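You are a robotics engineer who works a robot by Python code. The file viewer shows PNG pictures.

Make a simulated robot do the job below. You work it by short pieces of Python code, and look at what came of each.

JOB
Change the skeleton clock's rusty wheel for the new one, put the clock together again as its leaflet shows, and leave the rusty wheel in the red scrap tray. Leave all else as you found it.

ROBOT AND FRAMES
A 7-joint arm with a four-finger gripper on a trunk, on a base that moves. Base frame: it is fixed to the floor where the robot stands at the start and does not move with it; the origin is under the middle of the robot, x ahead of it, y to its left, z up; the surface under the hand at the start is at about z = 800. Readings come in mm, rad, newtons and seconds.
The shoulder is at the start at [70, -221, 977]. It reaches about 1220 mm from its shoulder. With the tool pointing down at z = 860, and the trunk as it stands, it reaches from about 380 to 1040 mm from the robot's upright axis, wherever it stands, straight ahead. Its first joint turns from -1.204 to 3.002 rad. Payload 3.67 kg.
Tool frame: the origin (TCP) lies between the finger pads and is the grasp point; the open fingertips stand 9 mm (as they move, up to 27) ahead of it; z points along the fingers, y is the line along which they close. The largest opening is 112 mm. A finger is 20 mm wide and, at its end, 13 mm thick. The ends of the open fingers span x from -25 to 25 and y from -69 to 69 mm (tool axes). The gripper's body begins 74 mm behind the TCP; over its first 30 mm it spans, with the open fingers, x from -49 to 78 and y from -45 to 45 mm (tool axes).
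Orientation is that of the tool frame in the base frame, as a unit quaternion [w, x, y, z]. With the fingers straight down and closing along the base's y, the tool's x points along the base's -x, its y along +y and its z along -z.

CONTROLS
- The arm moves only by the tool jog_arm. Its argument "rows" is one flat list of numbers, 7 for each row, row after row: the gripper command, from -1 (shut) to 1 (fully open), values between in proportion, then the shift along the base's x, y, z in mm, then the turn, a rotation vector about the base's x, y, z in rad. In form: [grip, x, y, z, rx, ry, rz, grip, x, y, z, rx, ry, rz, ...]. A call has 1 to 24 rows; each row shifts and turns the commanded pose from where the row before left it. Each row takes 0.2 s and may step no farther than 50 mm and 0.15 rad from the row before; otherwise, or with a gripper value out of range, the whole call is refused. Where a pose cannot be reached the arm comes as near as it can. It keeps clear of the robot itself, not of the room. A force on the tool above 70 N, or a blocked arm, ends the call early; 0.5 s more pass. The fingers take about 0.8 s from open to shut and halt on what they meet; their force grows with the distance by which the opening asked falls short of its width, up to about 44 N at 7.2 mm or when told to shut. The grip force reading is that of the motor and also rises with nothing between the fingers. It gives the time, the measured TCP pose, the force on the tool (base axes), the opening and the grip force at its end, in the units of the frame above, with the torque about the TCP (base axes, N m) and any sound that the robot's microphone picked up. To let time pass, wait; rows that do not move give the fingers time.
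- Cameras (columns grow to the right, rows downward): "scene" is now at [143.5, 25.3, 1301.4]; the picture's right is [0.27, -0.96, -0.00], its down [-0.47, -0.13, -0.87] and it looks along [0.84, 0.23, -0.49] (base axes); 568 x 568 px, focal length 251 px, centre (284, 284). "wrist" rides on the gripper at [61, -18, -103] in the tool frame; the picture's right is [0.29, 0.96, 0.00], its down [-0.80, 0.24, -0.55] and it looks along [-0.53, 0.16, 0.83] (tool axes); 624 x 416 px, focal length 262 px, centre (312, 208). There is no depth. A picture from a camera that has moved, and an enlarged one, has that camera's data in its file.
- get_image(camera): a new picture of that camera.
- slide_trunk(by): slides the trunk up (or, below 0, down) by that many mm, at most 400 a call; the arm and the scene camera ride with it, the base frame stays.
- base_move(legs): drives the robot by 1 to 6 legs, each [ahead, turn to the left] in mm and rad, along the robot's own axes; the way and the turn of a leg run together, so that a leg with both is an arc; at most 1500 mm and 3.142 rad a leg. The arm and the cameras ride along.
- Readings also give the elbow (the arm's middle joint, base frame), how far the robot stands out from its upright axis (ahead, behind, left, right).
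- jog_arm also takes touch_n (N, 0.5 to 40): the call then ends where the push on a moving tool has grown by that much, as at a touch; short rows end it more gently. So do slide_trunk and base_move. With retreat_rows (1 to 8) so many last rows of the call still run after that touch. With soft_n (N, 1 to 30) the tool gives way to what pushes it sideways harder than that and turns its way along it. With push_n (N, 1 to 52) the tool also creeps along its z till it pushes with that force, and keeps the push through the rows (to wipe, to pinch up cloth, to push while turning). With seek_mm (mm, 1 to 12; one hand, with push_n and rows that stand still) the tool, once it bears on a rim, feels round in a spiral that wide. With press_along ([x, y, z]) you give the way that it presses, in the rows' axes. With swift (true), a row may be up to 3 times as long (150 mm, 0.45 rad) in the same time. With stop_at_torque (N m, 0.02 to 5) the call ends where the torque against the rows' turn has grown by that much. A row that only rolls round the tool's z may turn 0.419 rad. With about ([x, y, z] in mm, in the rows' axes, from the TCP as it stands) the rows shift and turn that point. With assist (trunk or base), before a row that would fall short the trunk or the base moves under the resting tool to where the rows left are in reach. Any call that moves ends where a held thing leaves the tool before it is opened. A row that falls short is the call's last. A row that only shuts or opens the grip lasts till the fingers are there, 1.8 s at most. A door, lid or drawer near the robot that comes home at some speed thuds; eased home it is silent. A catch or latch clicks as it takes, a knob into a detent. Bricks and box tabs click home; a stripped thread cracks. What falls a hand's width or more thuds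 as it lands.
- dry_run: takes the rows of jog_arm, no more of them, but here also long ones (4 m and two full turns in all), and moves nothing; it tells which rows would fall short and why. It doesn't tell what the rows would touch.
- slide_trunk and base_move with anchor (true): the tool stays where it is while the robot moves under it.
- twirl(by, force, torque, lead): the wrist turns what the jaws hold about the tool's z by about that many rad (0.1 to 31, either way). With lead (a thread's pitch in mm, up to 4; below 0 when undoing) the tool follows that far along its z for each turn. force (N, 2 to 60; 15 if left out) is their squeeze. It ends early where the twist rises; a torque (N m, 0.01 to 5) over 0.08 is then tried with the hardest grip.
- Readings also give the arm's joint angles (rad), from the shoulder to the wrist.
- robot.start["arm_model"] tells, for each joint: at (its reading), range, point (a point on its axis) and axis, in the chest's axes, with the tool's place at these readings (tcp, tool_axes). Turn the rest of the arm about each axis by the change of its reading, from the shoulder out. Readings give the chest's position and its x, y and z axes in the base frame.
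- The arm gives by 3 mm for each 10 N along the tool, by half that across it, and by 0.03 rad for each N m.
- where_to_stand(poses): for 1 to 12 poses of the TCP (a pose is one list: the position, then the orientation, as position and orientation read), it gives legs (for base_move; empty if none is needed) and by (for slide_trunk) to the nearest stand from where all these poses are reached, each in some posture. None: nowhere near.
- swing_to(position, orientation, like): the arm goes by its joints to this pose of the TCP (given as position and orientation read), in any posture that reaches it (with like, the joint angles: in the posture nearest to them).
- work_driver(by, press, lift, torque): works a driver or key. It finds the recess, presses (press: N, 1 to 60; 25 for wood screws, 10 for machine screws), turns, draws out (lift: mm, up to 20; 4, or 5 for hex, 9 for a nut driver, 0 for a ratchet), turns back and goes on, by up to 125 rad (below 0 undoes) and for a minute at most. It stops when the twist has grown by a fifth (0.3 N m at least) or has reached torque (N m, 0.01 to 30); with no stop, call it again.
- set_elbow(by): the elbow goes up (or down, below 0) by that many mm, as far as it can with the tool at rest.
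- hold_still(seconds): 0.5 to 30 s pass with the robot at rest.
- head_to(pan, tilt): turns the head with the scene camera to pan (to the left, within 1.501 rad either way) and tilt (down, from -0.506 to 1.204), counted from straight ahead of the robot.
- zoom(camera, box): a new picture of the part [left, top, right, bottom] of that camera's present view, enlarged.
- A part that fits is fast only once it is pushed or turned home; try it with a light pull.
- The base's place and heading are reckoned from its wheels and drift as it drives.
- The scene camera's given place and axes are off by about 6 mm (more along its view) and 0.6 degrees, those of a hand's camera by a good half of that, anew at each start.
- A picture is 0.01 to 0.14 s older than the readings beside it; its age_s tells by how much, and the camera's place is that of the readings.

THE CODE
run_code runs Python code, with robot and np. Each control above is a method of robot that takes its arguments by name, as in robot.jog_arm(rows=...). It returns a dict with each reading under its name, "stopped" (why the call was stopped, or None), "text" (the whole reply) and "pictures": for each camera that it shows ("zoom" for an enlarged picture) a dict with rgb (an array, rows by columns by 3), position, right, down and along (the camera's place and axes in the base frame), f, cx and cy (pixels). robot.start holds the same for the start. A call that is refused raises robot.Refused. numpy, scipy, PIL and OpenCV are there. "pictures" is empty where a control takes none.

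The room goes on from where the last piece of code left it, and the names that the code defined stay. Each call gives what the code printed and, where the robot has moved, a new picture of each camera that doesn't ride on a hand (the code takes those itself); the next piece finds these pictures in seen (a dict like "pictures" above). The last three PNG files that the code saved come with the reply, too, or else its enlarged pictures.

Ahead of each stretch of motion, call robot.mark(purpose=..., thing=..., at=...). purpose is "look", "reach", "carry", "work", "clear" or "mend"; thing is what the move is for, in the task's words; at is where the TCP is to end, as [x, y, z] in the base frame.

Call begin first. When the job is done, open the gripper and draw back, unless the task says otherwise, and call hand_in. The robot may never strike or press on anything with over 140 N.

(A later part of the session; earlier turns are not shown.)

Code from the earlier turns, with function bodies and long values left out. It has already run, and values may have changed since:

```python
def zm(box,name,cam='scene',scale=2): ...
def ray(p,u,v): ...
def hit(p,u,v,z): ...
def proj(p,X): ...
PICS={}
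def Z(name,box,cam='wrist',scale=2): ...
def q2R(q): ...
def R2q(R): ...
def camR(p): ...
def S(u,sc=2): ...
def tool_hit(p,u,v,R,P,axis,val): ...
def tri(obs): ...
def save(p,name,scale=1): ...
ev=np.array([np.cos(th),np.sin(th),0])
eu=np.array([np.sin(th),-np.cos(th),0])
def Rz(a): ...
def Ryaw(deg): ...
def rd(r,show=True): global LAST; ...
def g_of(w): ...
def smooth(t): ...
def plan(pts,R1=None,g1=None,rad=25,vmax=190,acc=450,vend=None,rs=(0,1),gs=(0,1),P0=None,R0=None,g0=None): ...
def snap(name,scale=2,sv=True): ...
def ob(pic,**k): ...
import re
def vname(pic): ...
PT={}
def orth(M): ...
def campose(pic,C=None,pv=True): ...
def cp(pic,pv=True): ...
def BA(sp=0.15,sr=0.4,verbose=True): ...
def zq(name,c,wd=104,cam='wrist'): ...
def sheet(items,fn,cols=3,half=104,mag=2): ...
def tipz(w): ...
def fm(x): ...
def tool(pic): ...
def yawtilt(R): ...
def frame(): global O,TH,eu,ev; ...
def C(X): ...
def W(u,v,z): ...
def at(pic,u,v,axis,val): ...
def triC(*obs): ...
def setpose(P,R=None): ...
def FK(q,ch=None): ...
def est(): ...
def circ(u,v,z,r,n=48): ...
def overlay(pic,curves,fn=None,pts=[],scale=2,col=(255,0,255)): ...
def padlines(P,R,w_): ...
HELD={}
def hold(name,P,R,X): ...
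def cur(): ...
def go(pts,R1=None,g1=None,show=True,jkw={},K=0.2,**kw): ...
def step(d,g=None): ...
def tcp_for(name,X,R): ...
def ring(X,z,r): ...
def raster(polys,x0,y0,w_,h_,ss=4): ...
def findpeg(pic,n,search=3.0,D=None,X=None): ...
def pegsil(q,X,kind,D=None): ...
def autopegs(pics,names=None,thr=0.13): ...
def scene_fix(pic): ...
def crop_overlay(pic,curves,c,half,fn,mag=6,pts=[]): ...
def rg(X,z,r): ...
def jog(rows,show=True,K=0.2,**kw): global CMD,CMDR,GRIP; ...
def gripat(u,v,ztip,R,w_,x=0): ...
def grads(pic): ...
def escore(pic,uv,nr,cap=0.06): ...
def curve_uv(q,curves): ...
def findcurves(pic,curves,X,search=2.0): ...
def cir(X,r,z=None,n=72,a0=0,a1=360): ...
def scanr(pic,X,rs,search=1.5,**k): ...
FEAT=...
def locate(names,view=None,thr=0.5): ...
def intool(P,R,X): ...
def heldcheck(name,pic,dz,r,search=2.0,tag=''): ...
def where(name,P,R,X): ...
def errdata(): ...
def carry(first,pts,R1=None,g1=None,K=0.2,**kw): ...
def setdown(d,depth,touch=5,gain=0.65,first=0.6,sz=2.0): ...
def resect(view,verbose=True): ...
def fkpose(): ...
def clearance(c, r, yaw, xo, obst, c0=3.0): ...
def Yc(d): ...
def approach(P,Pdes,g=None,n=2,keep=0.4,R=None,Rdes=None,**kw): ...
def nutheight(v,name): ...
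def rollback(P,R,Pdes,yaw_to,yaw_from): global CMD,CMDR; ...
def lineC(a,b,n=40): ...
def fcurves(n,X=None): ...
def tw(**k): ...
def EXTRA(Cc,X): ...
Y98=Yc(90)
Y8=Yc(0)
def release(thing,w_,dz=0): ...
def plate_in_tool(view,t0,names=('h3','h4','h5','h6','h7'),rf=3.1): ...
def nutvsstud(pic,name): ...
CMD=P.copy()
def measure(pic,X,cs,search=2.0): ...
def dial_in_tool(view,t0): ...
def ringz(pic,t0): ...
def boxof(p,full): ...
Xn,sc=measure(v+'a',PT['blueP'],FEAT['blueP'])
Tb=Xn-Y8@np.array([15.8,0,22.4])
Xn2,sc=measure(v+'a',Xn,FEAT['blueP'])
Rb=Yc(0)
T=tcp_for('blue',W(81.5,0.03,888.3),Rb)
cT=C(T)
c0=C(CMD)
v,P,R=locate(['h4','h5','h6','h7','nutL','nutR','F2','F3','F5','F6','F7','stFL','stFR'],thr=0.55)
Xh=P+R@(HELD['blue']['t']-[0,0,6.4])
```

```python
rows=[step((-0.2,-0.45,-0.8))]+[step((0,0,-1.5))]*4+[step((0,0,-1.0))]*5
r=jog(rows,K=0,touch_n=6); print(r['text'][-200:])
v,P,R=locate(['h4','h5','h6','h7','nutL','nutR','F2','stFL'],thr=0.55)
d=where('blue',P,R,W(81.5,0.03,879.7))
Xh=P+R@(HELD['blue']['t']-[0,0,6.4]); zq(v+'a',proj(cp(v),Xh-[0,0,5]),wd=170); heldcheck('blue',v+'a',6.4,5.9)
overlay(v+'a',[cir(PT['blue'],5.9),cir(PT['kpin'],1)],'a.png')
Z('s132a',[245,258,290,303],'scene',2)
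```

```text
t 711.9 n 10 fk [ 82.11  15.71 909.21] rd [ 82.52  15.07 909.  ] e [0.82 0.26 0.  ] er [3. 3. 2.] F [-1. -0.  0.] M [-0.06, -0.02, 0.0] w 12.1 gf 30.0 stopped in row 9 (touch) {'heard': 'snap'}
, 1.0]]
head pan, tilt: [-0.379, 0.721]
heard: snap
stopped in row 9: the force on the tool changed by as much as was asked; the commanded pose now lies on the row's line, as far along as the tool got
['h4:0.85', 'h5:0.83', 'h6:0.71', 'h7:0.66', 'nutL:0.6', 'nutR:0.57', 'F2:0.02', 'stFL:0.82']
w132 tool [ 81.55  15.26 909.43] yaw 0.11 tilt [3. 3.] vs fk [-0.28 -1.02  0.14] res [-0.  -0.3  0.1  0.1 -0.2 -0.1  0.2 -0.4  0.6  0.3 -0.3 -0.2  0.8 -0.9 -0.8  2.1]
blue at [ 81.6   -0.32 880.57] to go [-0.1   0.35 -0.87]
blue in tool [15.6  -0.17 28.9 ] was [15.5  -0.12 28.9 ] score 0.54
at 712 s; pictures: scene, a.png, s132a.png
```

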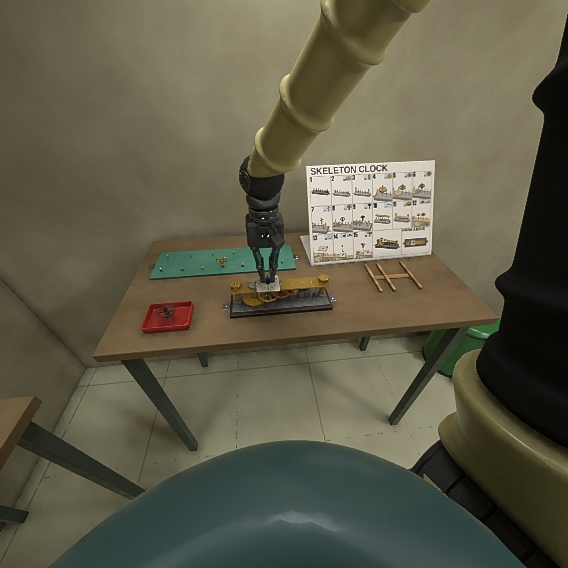

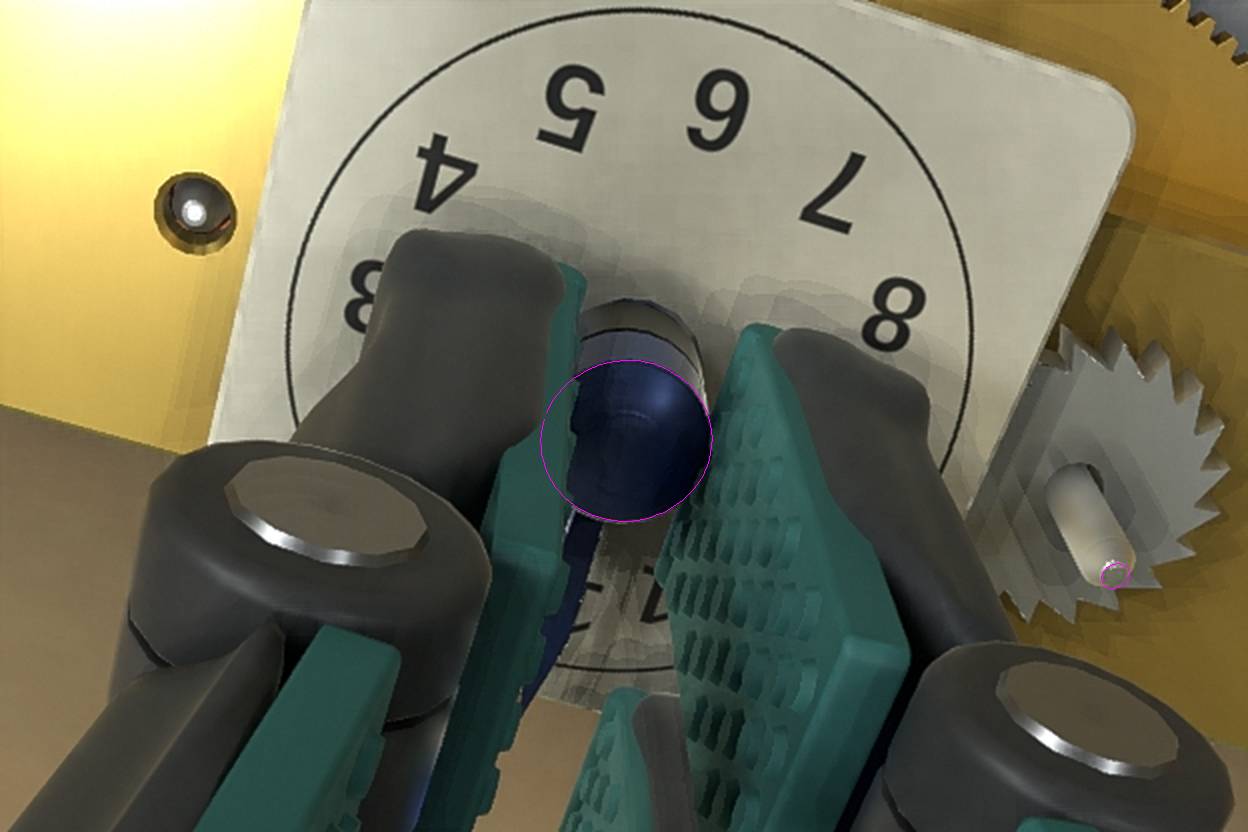

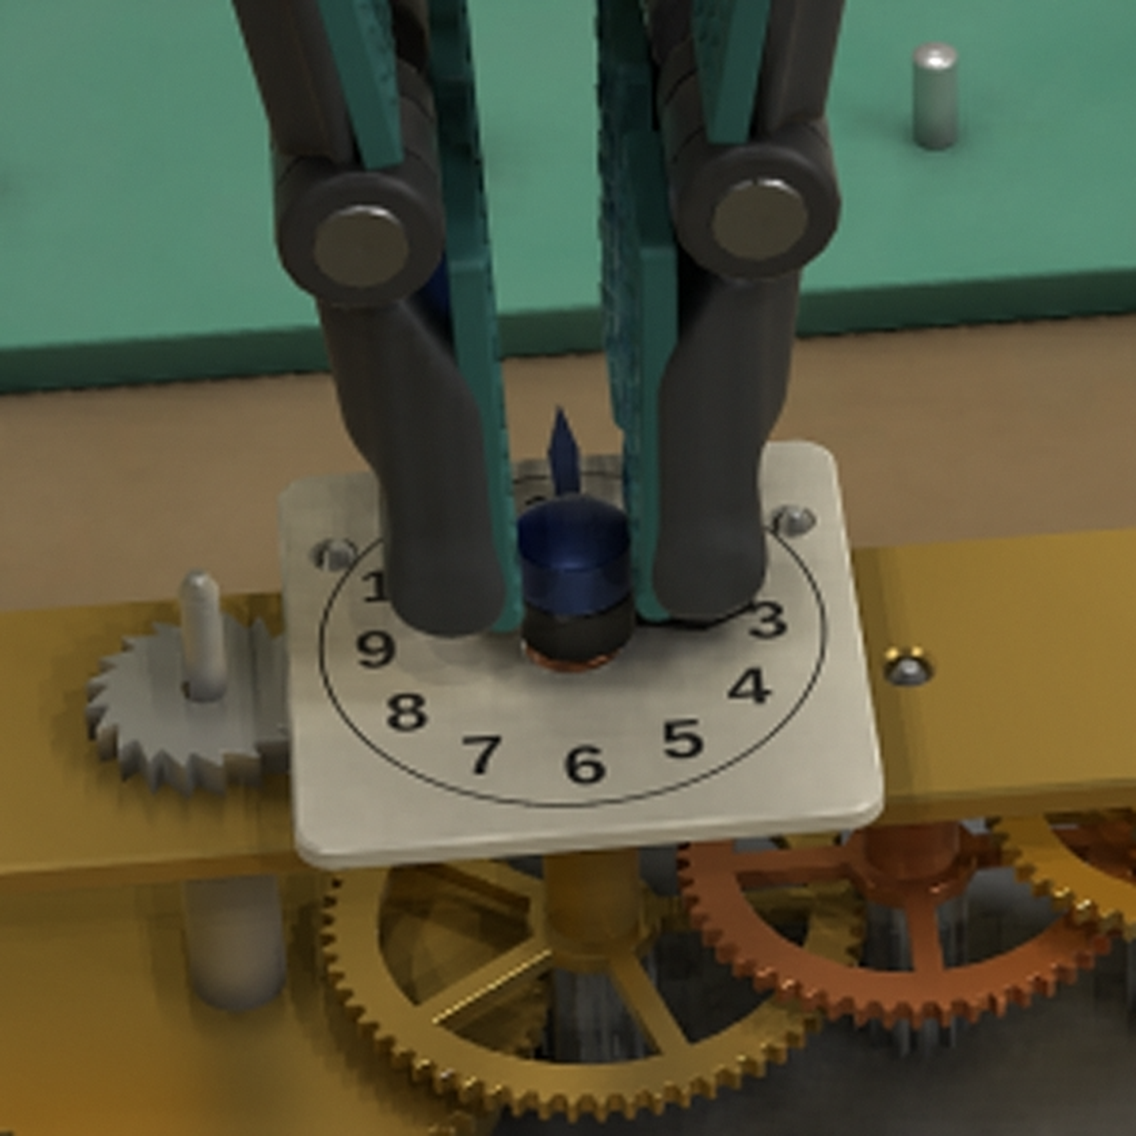

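```python
robot.mark(purpose='work',thing='blue minute hand',at=list(map(float,CMD)))
r=jog([step((0,0,0.6)),step((0,0,0.5))]+[step((0,0,0))]*3,K=0); print(r.get('mean force'),r.get('heard'))
v,P,R=locate(['h4','h5','h6','h7','nutL','nutR','F2','stFL'],thr=0.55)
d=where('blue',P,R,W(81.5,0.03,879.7))
Z('s133a',[245,258,290,303],'scene',2)
```

```text
t 712.9 n 5 fk [ 81.74  15.77 909.56] rd [ 82.41  14.99 909.  ] e [ 0.45  0.31 -0.75] er [-1. -3.  4.] F [ 2.7  2.1 -1.4] M [-0.03, -0.09, 0.01] w 12.1 gf 30.5  
[2.45, -2.39, -1.39] None
['h4:0.83', 'h5:0.82', 'h6:0.68', 'h7:0.63', 'nutL:0.6', 'nutR:0.62', 'F2:0.02', 'stFL:0.82']
w133 tool [ 81.37  15.11 909.5 ] yaw 0.19 tilt [ 1. -1.] vs fk [ 0.17 -1.35 -0.48] res [-0.3 -0.3 -0.1  0.  -0.2 -0.3  0.2 -0.5  0.5  0.2  0.3 -0.1  0.5 -0.7 -0.4  2. ]
blue at [ 81.53  -0.35 880.58] to go [-0.03  0.38 -0.88]
at 713 s; pictures: scene, s133a.png
```

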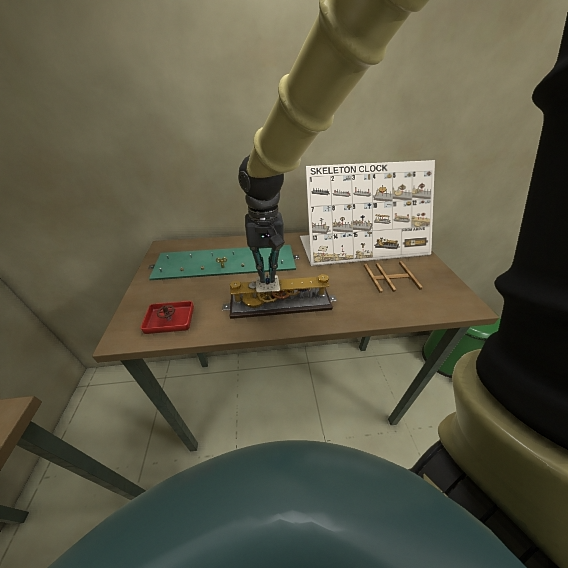

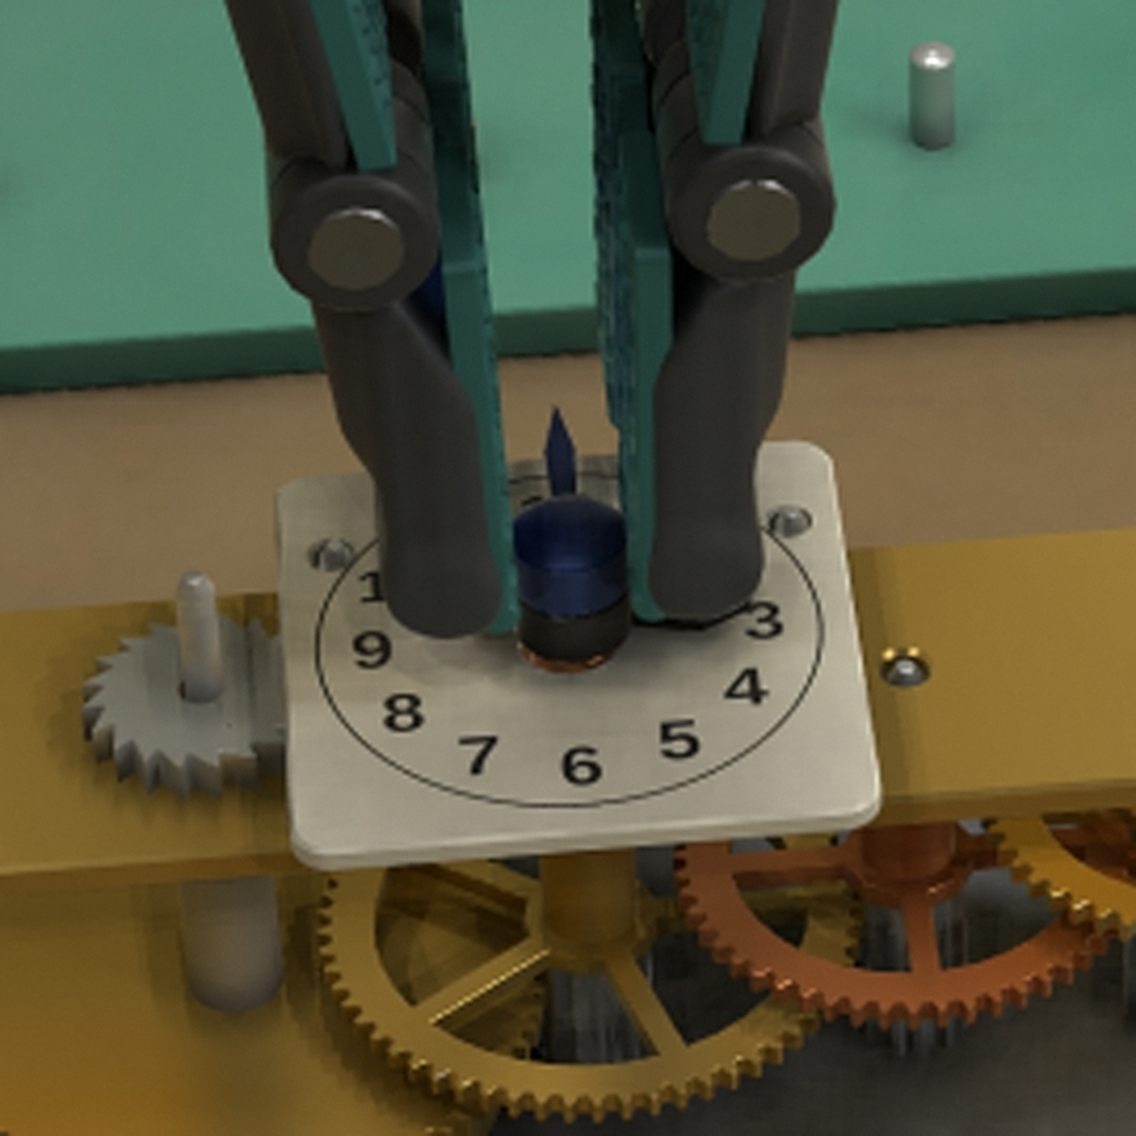

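```python
r=release('blue minute hand',21,dz=-0.4)
v,P,R=locate(['h4','h5','h6','h7','nutL','nutR','F2','stFL'],thr=0.55)
zq(v+'a',proj(cp(v),PT['blue']),wd=170); overlay(v+'a',[cir(PT['blue'],5.9)],'b.png',pts=[PT['bluetip'],PT['blacktip']])
Tk=W(-53.4,170.25,857.3); c0=C(CMD); cT=C(Tk)
rows=[step((0,0,4)),step((0,0,9))]+plan([W(c0[0],c0[1],938),W(cT[0],cT[1],922),Tk+[0,0,15]],Y98,g_of(16),rad=[14,30],P0=CMD+[0,0,13],rs=(0.08,0.8),gs=(0.2,0.7),vend=200)
robot.mark(purpose='reach',thing='key',at=list(map(float,Tk)))
r=jog(rows)
v,P,R=locate(['F1','F2','F3','F5','F6','B2','B3','B4','matFL'],thr=0.5)
PT['keyP']=np.r_[PT['F4'][:2],806.3+30.65]
zq(v+'a',proj(cp(v),PT['keyP']),wd=180)
overlay(v+'a',[cir(PT['keyP'],3),cir(PT['keyP'],4.5,806.3)]+padlines(P,R,16),'a.png')
print(intool(P,R,PT['keyP'])); print([k for k in PICS if re.match(r'w[1-8](\D|$)',k)])
```

```text
t 713.9 n 1 fk [ 81.13  15.57 909.99] rd [ 81.63  15.21 909.6 ] e [-0.16  0.11  0.08] er [2. 1. 3.] F [0.4 0.1 0.3] M [0.0, 0.0, 0.0] w 20.9 gf 0.0  
['h4:0.85', 'h5:0.83', 'h6:0.71', 'h7:0.67', 'nutL:0.61', 'nutR:0.57', 'F2:0.02', 'stFL:0.82']
w134 tool [ 80.63  14.39 910.36] yaw 0.16 tilt [2. 2.] vs fk [-0.12 -1.47  0.12] res [-0.2 -0.4 -0.1  0.1 -0.3 -0.1  0.2 -0.4  0.5  0.1  0.  -0.1  0.6 -0.8 -0.4  1.9]
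t 718.6 n 21 fk [-52.37 170.18 870.69] rd [-52.11 169.26 870.5 ] e [ 1.03 -0.07 -1.61] er [ 4. -2.  4.] F [ 0.6 -0.7  0. ] M [0.03, -0.03, 0.02] w 16.3 gf 0.0  
['F1 NO None', 'F2:0.02', 'F3 NO 0.37', 'F5:0.02', 'B2 NO 0.44', 'B3:0.03', 'B4:0.05', 'matFL NO 0.04']
w135 tool [-53.01 169.83 870.43] yaw 90.25 tilt [ 3. -1.] vs fk [-0.5  -1.19 -0.32] res [ 0.  -0.1 -0.3 -0.2  0.4 -0.1 -0.1  0.3]
[-0.15 -0.31 33.48]
['w1', 'w1a', 'w1b', 'w1c', 'w1fL', 'w2', 'w2a', 'w2b', 'w2c', 'w2d', 'w2e', 'w3', 'w3a', 'w3b', 'w3c', 'w3d', 'w3e', 'w3k1', 'w3k2', 'w3k3', 'w3k4', 'w3k5', 'w4', 'w4a', 'w4b', 'w5', 'w5a', 'w6', 'w6a', 'w7', 'w7F5', 'w7B4', 'w7B3', 'w7B2']
at 719 s; pictures: scene, b.png, a.png
```

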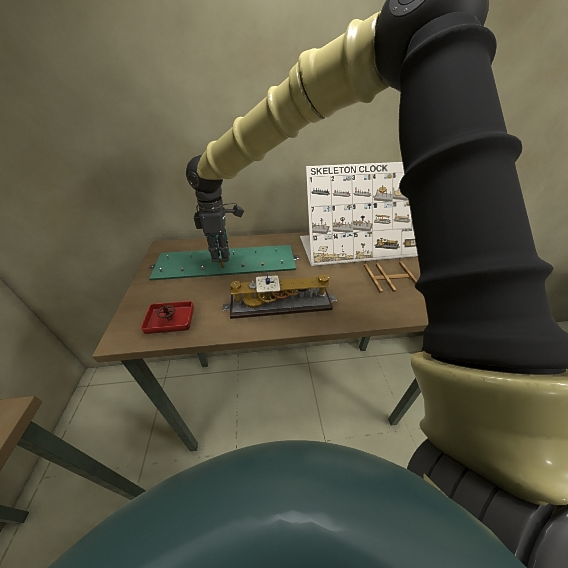

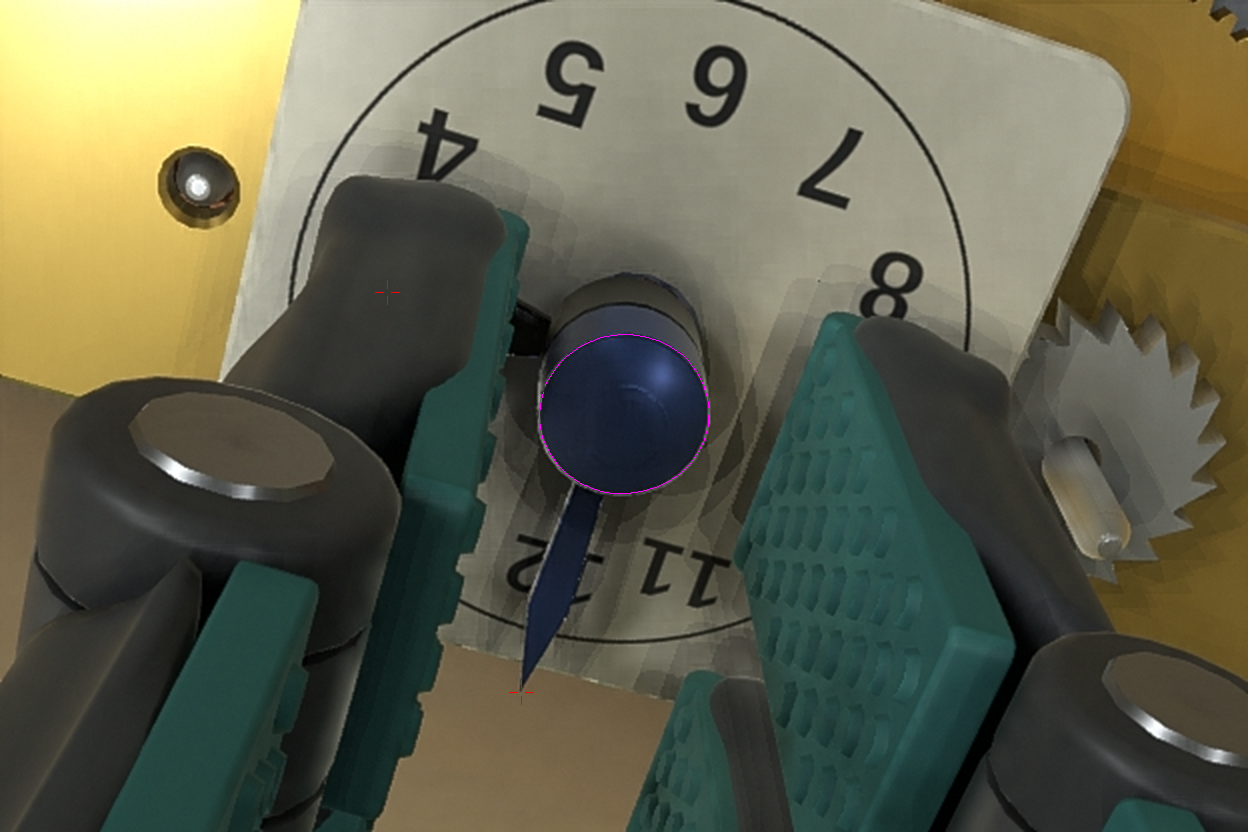

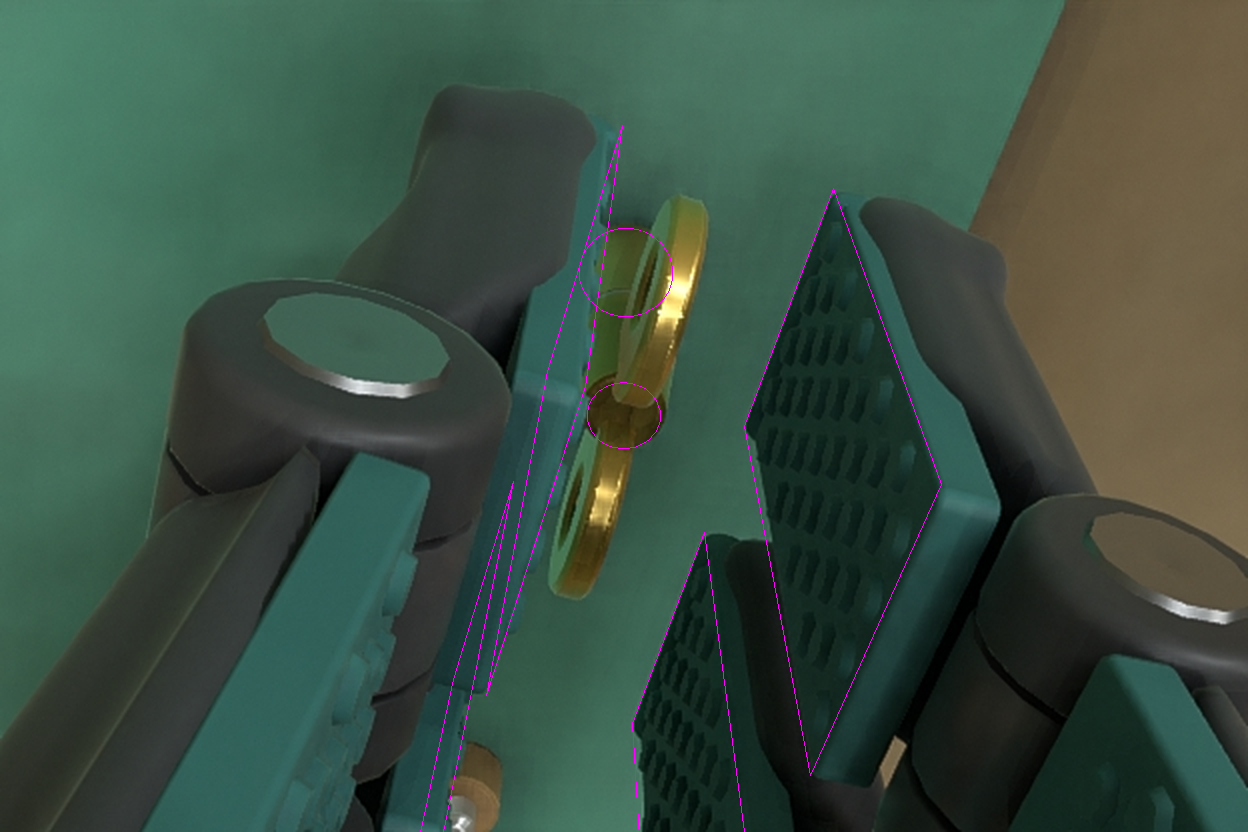

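```python
Tk=np.r_[PT['F4'][:2],857.3]-0.1*eu
r=approach(P,Tk,g_of(14),n=3,keep=0.5,R=R,Rdes=Y98)
v,P,R=locate(['F2','F3','F5','B3','B4'],thr=0.5)
zq(v+'a',proj(cp(v),PT['keyP']),wd=180)
overlay(v+'a',[cir(PT['keyP'],3),cir(PT['keyP'],4.5,806.3)]+padlines(P,R,14),'a.png')
print(intool(P,R,PT['keyP']))
```

```text
t 719.5 n 3 fk [-53.   170.84 857.78] rd [-53.05 170.42 857.5 ] e [ 0.45  0.45 -0.29] er [-0. -2.  2.] F [-0.6 -0.   0.7] M [0.0, -0.01, 0.01] w 14.2 gf 0.1  
['F2:0.02', 'F3 NO 0.37', 'F5:0.02', 'B3:0.04', 'B4:0.05']
w136 tool [-52.9  170.77 857.86] yaw 89.89 tilt [-3. -0.] vs fk [-0.07 -0.4  -0.07] res [-0.1  0.5 -0.1 -0.3  0.3 -0.1 -0.   0. ]
[-0.41  0.58 20.91]
at 719 s; pictures: scene, a.png
```

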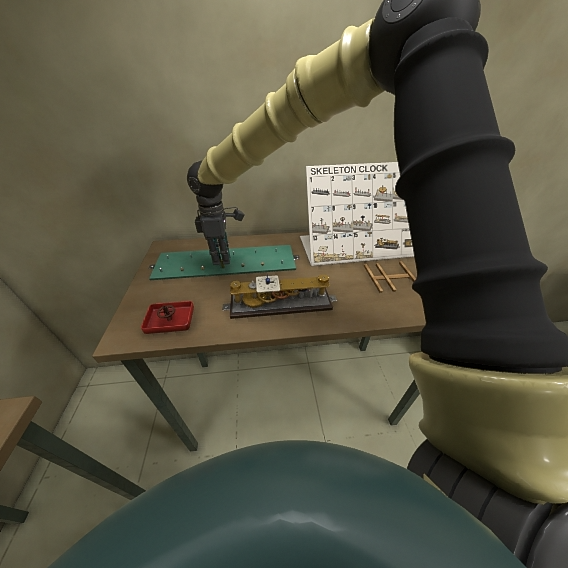

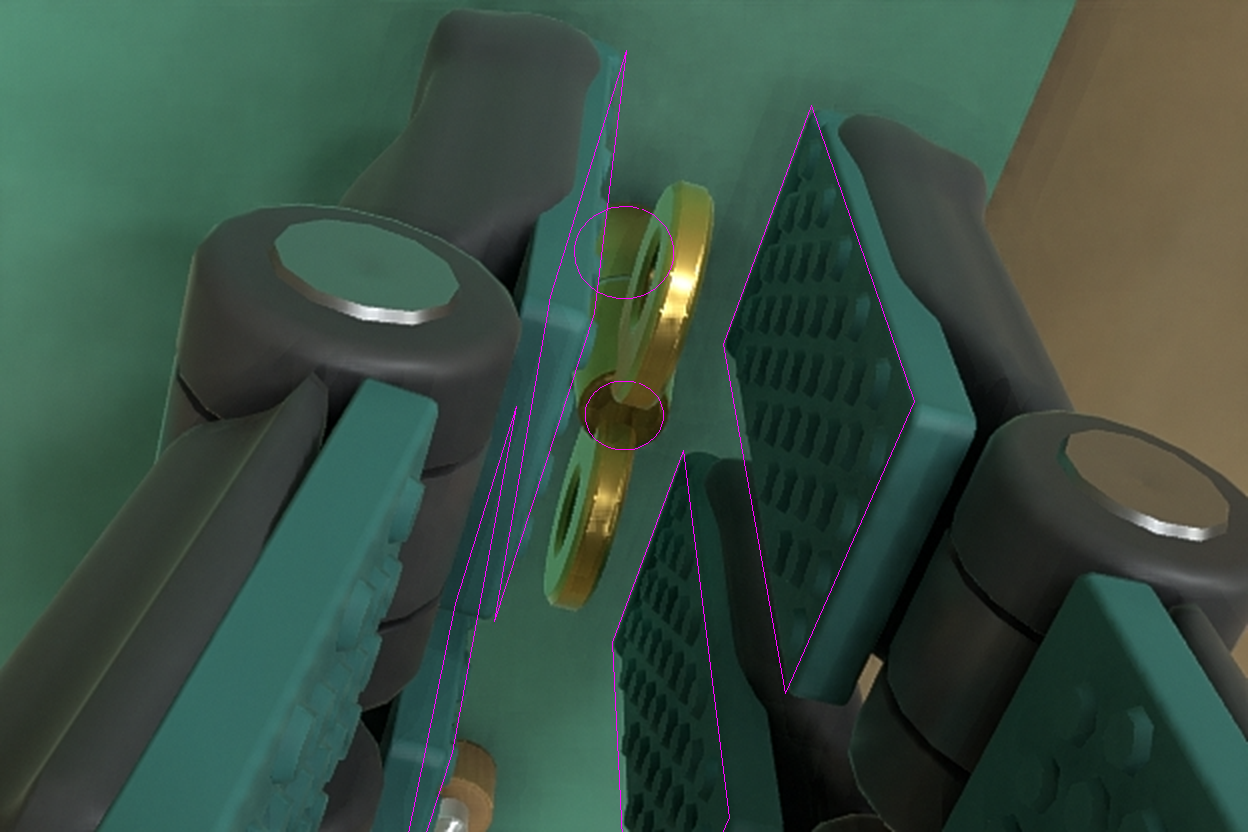

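```python
r=jog([step((-0.2,-0.4,-0.2),g_of(8)),step((0,0,0),-1)],K=0)
v,P,R=locate(['F2','F5','B3','B4'],thr=0.5)
zq(v+'a',proj(cp(v),PT['keyP']),wd=180)
overlay(v+'a',[cir(PT['keyP'],3),cir(PT['keyP'],4.5,806.3)],'a.png')
Xk=np.r_[PT['F4'][:2],806.3]; print(intool(P,R,Xk))
Z('s137a',[200,240,245,285],'scene',2)
```

```text
t 720.6 n 2 fk [-53.2  169.7  857.46] rd [-53.19 168.82 857.2 ] e [ 0.46 -0.29 -0.41] er [ 3. -3.  0.] F [-0.6  2.7  0.8] M [0.04, -0.05, -0.02] w 3.3 gf 40.1  
['F2 NO 0.43', 'F5:0.02', 'B3:0.03', 'B4:0.05']
w137 tool [-52.9  169.71 857.73] yaw 89.84 tilt [-0. -1.] vs fk [ 0.17 -0.78  0.15] res [-0.  -0.6  0.4  0.3 -0.2  0.2]
[-0.39 -0.41 51.43]
at 721 s; pictures: scene, a.png, s137a.png
```

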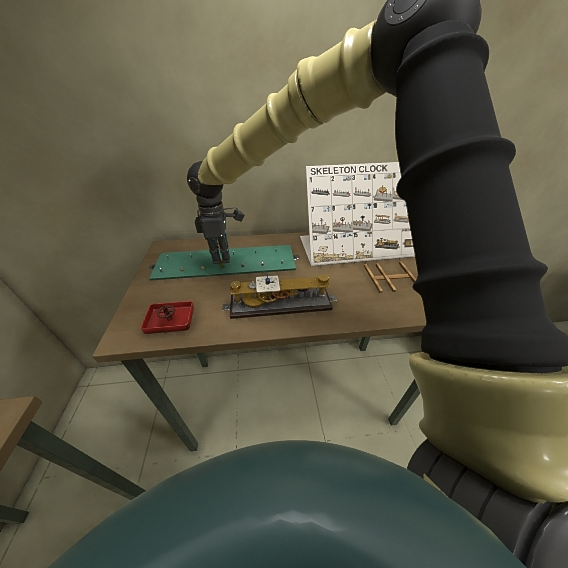

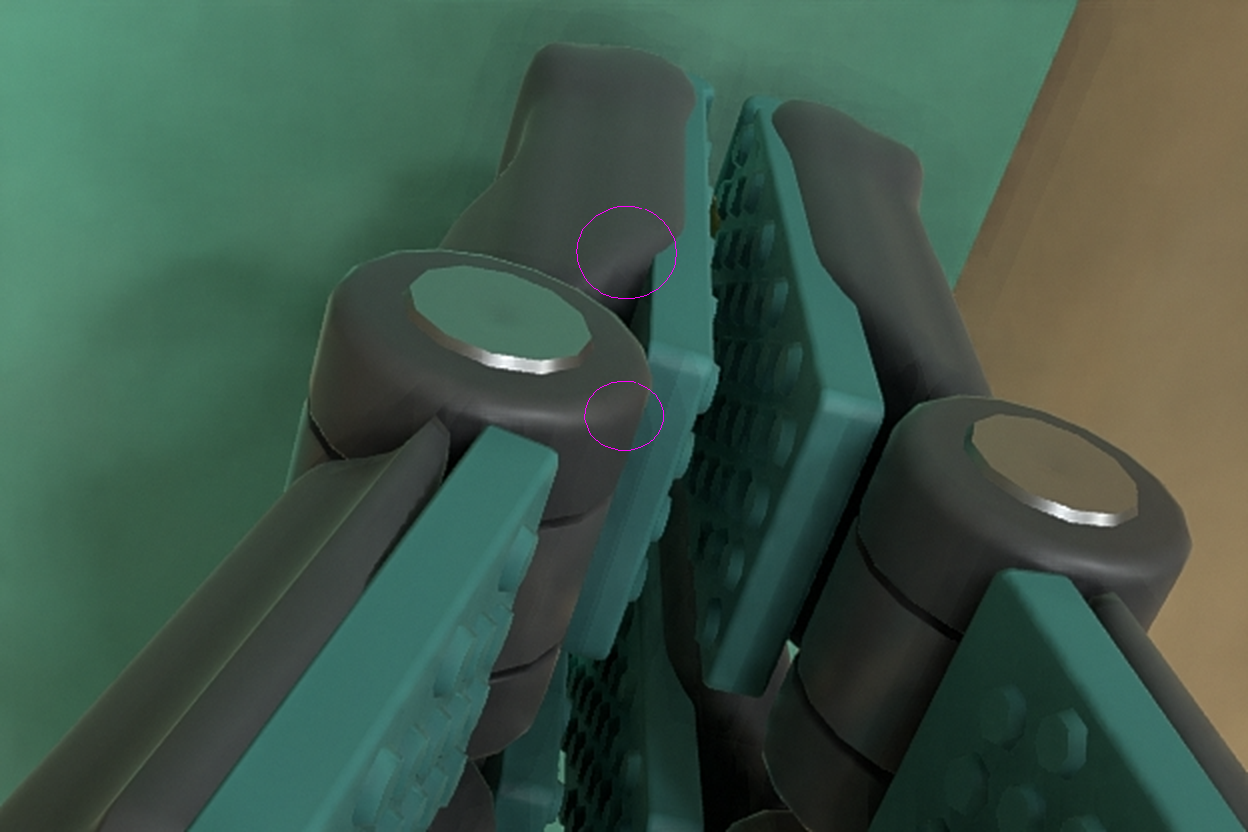

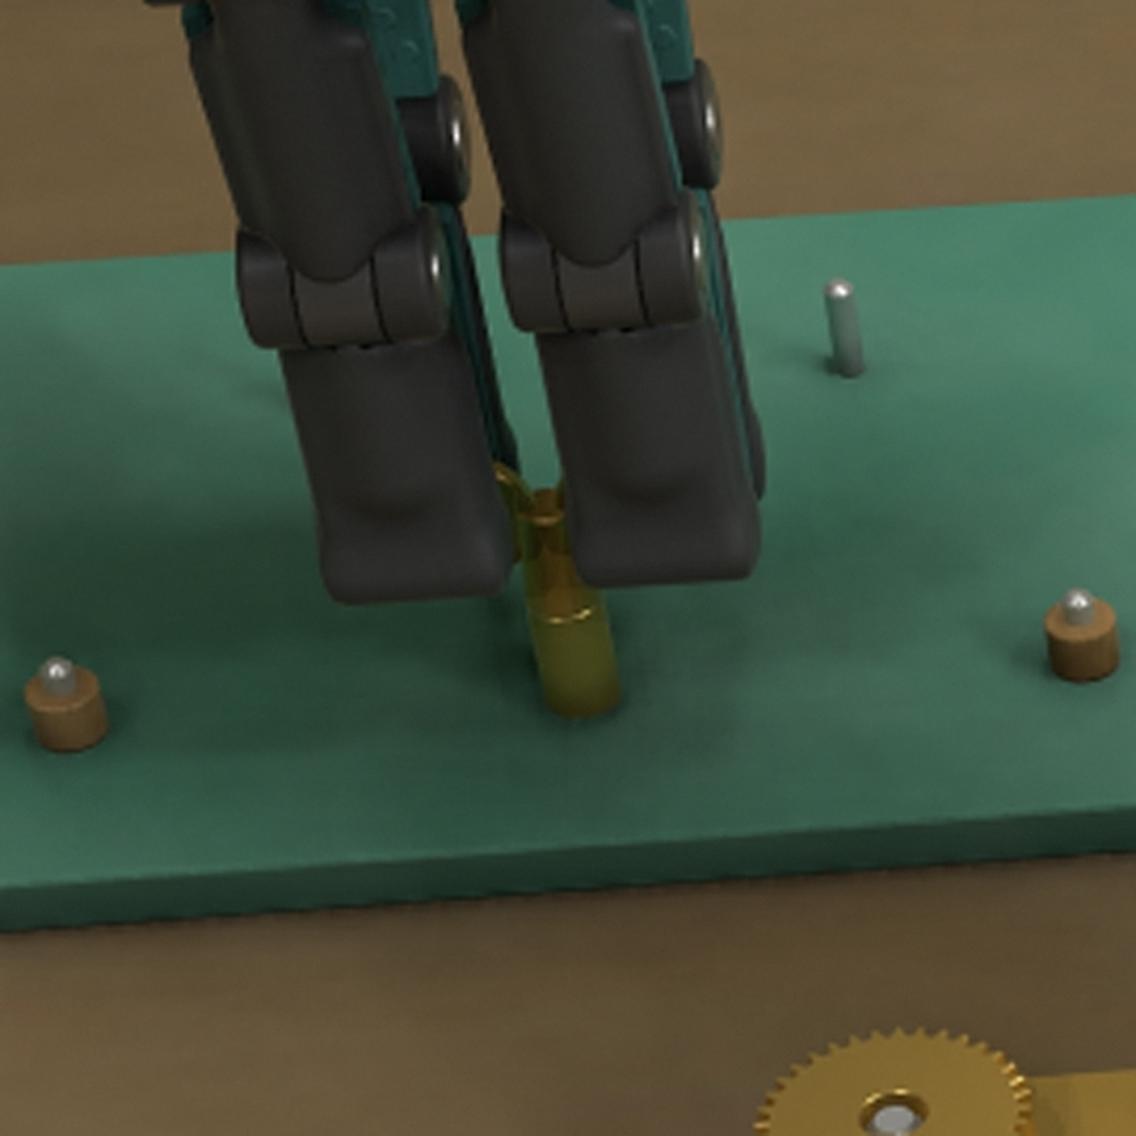

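```python
HELD['key']=dict(t=np.array([-0.4,-0.14,51.4]),P=P.copy(),R=R.copy()); Rk=Yc(90)
T=tcp_for('key',W(44,0,888.3),Rk); cT=C(T); c0=C(CMD)
robot.mark(purpose='carry',thing='key',at=list(map(float,tcp_for('key',W(44,0,869.8),Rk))))
rows=[step((0,0.3,3)),step((0,0,6)),step((0,0,9))]; P0=CMD+np.sum([r_[1:4] for r_ in rows],0)
r=jog(rows+plan([W(c0[0],c0[1],940),W(cT[0],cT[1],960),T],Rk,P0=P0,rad=[30,14],vend=150))
v,P,R=locate(['h4','nutL','blue','stFL','stBL','B2','B3','B4','F1','F2','F3','F4','F5','F6'],thr=0.55)
d=where('key',P,R,W(44,0,869.8))
overlay(v,[cir(PT['blue'],5.9),cir(PT['nutL'],3.4)],'a.png')
Z('s138a',[228,252,273,297],'scene',2)
```

```text
t 724.5 n 18 fk [ 44.48  -0.78 940.  ] rd [ 44.33  -1.4  939.6 ] e [ 0.08 -0.64  0.3 ] er [-0. -1. -3.] F [-0.5  0.6 -0.3] M [-0.01, 0.05, 0.03] w 3.3 gf 40.1  
['h4:0.9', 'nutL NO 0.14', 'blue:0.83', 'stFL NO 0.18', 'stBL:0.67', 'B2:0.04', 'B3:0.06', 'B4:0.05', 'F1 NO None', 'F2:0.02', 'F3:0.02', 'F4:0.03', 'F5:0.02', 'F6:0.02']
w138 tool [ 44.95  -1.87 940.  ] yaw 89.83 tilt [-1.  0.] vs fk [ 0.18 -1.63 -0.27] res [-0.1 -0.8 -0.1 -0.1  0.6  1.  -0.4  0.1 -0.5  0.1 -1.   0.6  0.5 -0.9  0.6 -0.7 -0.5  0.4  0.6 -0.2  0.9  0.4]
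key at [ 44.6   -1.75 888.6 ] to go [ -0.6    1.75 -18.8 ]
at 725 s; pictures: scene, a.png, s138a.png
```

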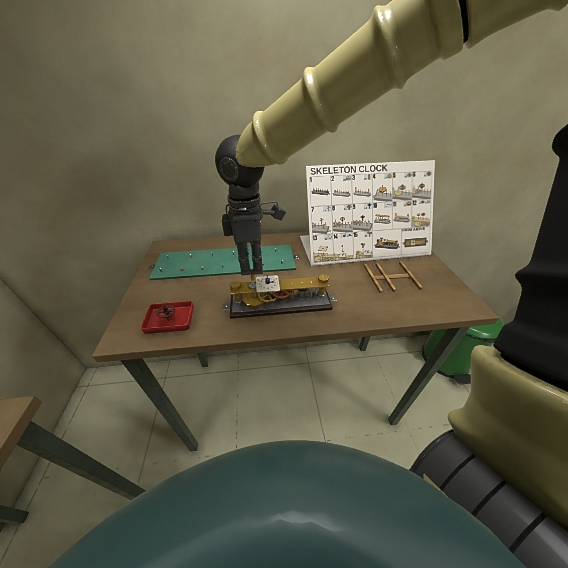

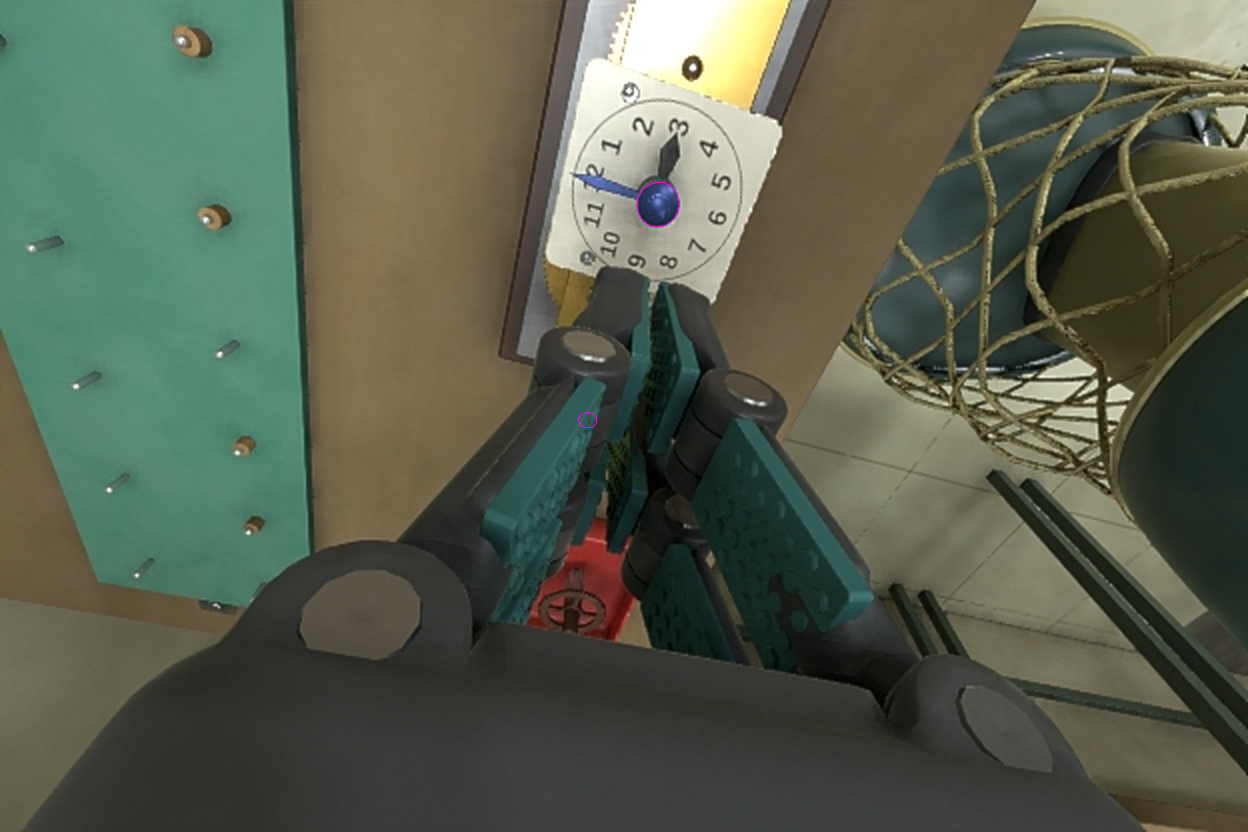

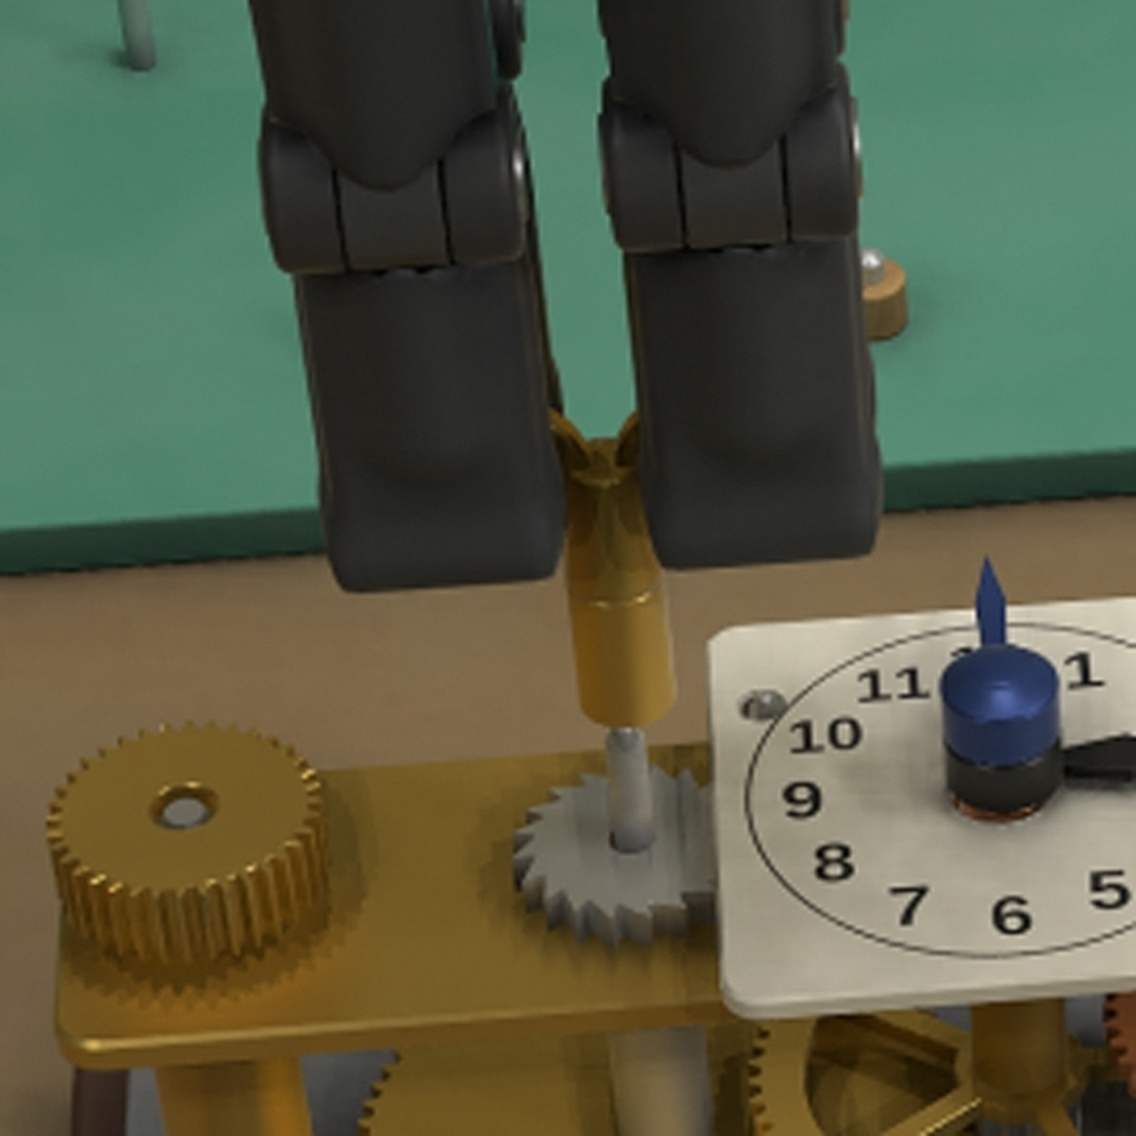

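```python
r=jog([step((-0.4,0.9,-1.0)),step((0,0,-1.2))],K=0,touch_n=4)
v,P,R=locate(['h4','blue','stBL','B2','B3','B4','F2','F3','F4','F5','F6'],thr=0.55)
d=where('key',P,R,W(44,0,869.8))
Z('s139a',[228,252,273,297],'scene',2)
```

```text
t 725.1 n 2 fk [ 43.63  -0.19 939.58] rd [ 43.29  -1.54 940.1 ] e [-0.39 -0.82  2.02] er [-2.  0. -2.] F [0.5 0.8 0.1] M [0.0, 0.0, -0.02] w 3.3 gf 40.5  
['h4:0.9', 'blue:0.84', 'stBL:0.62', 'B2:0.04', 'B3:0.05', 'B4:0.05', 'F2:0.02', 'F3:0.02', 'F4:0.03', 'F5:0.02', 'F6:0.02']
w139 tool [ 44.05  -0.26 939.61] yaw 89.84 tilt [-1.  1.] vs fk [-0.04 -1.33  0.67] res [-0.3 -0.7 -0.2 -0.3  0.4  0.7 -0.9  0.6 -0.3 -0.1 -0.8  0.6  0.5 -0.8  0.7 -0.8 -0.7  0.2  0.7 -0.1  1.1  0.5]
key at [ 43.69  -0.16 888.21] to go [  0.31   0.16 -18.41]
at 725 s; pictures: scene, s139a.png
```

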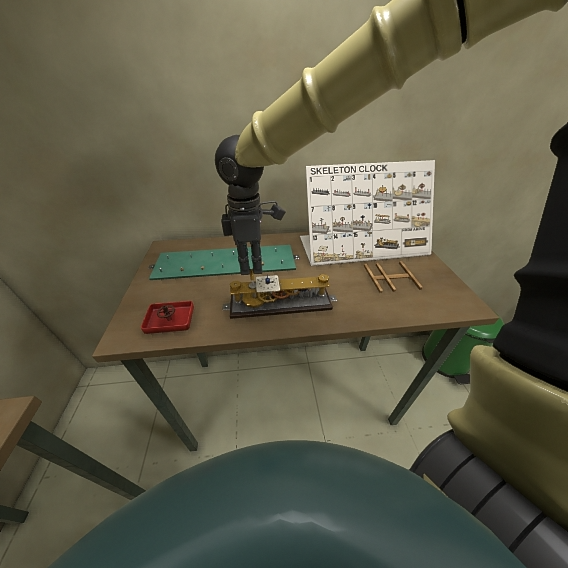

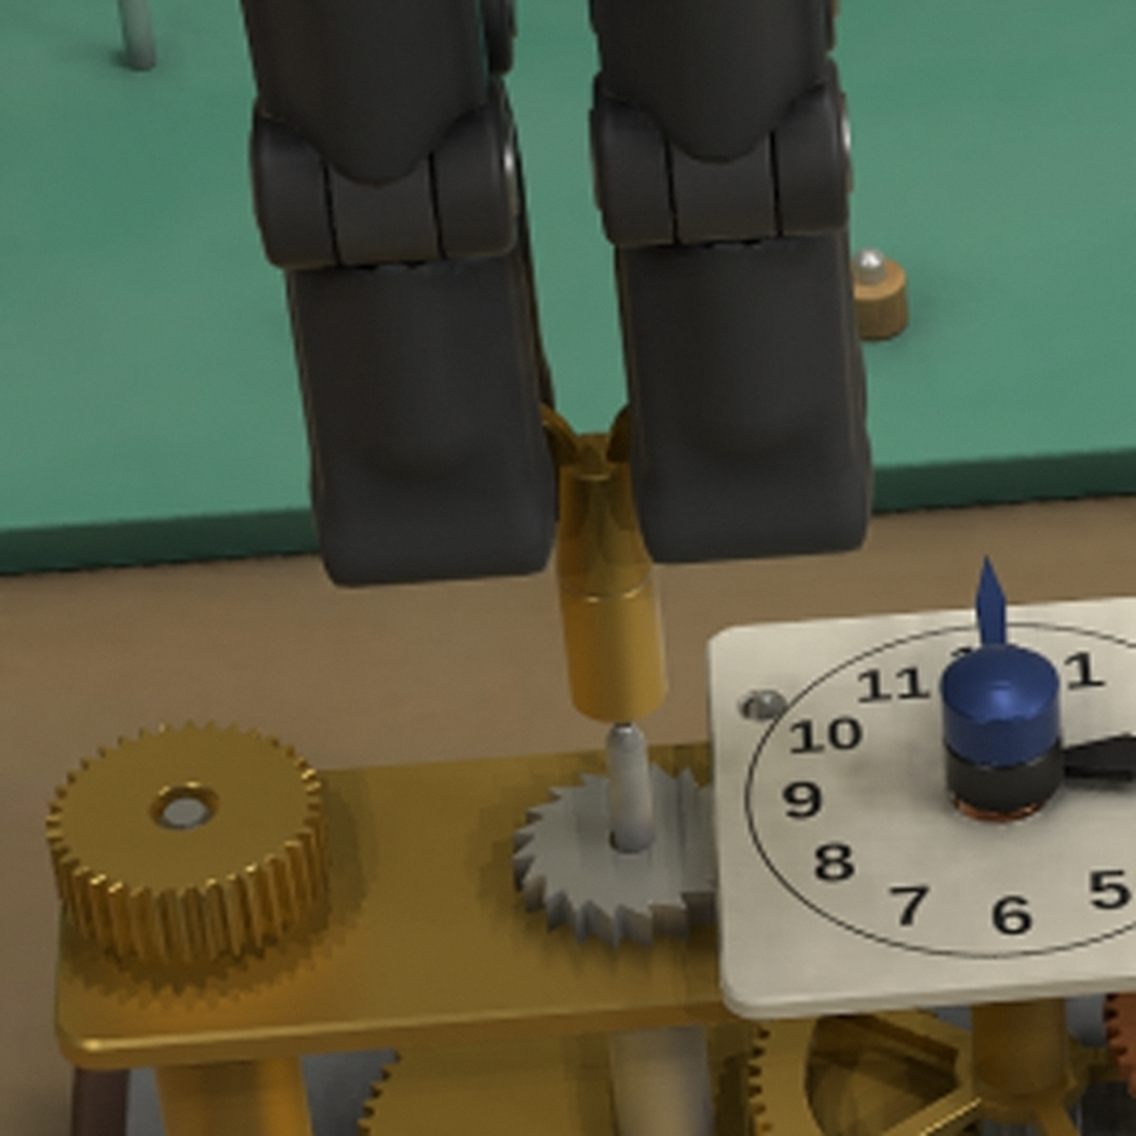

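```python
rows=[step((0.25,-0.1,-1.0)),step((0,0,-1.5)),step((0,0,-1.8))]+[step((0,0,-2.6))]*4+[step((0,0,-1.5))]+[step((0,0,-1.0))]*4
r=jog(rows,K=0,touch_n=7); print(r['text'][-200:])
v,P,R=locate(['h4','blue','stBL','B2','B3','B4','F2','F3','F4','F5','F6'],thr=0.55)
d=where('key',P,R,W(44,0,869.8))
Z('s140a',[228,252,273,297],'scene',2)
```

```text
t 728.0 n 12 fk [ 44.08   0.76 921.57] rd [ 44.17   0.25 921.8 ] e [-0.18  0.23  0.  ] er [-3.  1. -2.] F [ 2.5 -0.2 -1.8] M [-0.08, 0.03, -0.03] w 3.3 gf 40.4 stopped in row 12 (touch) {'heard': 'snap'}
 1.0]]
head pan, tilt: [-0.379, 0.721]
heard: snap
stopped in row 12: the force on the tool changed by as much as was asked; the commanded pose now lies on the row's line, as far along as the tool got
['h4:0.89', 'blue:0.82', 'stBL:0.64', 'B2:0.04', 'B3:0.05', 'F2:0.02', 'F3:0.02', 'F4:0.03', 'F5:0.02', 'F6:0.02']
w140 tool [ 44.04  -0.07 921.49] yaw 89.84 tilt [-4.  2.] vs fk [-0.09 -1.26  0.29] res [-0.2 -0.5 -0.2  0.2  0.7  0.9 -0.3  0.5 -0.4  0.2  0.4 -0.9  0.6 -0.7 -1.2  0.5  0.3 -0.1  0.3  0.1]
key at [ 43.8   -0.04 870.09] to go [ 0.2   0.04 -0.29]
at 728 s; pictures: scene, s140a.png
```

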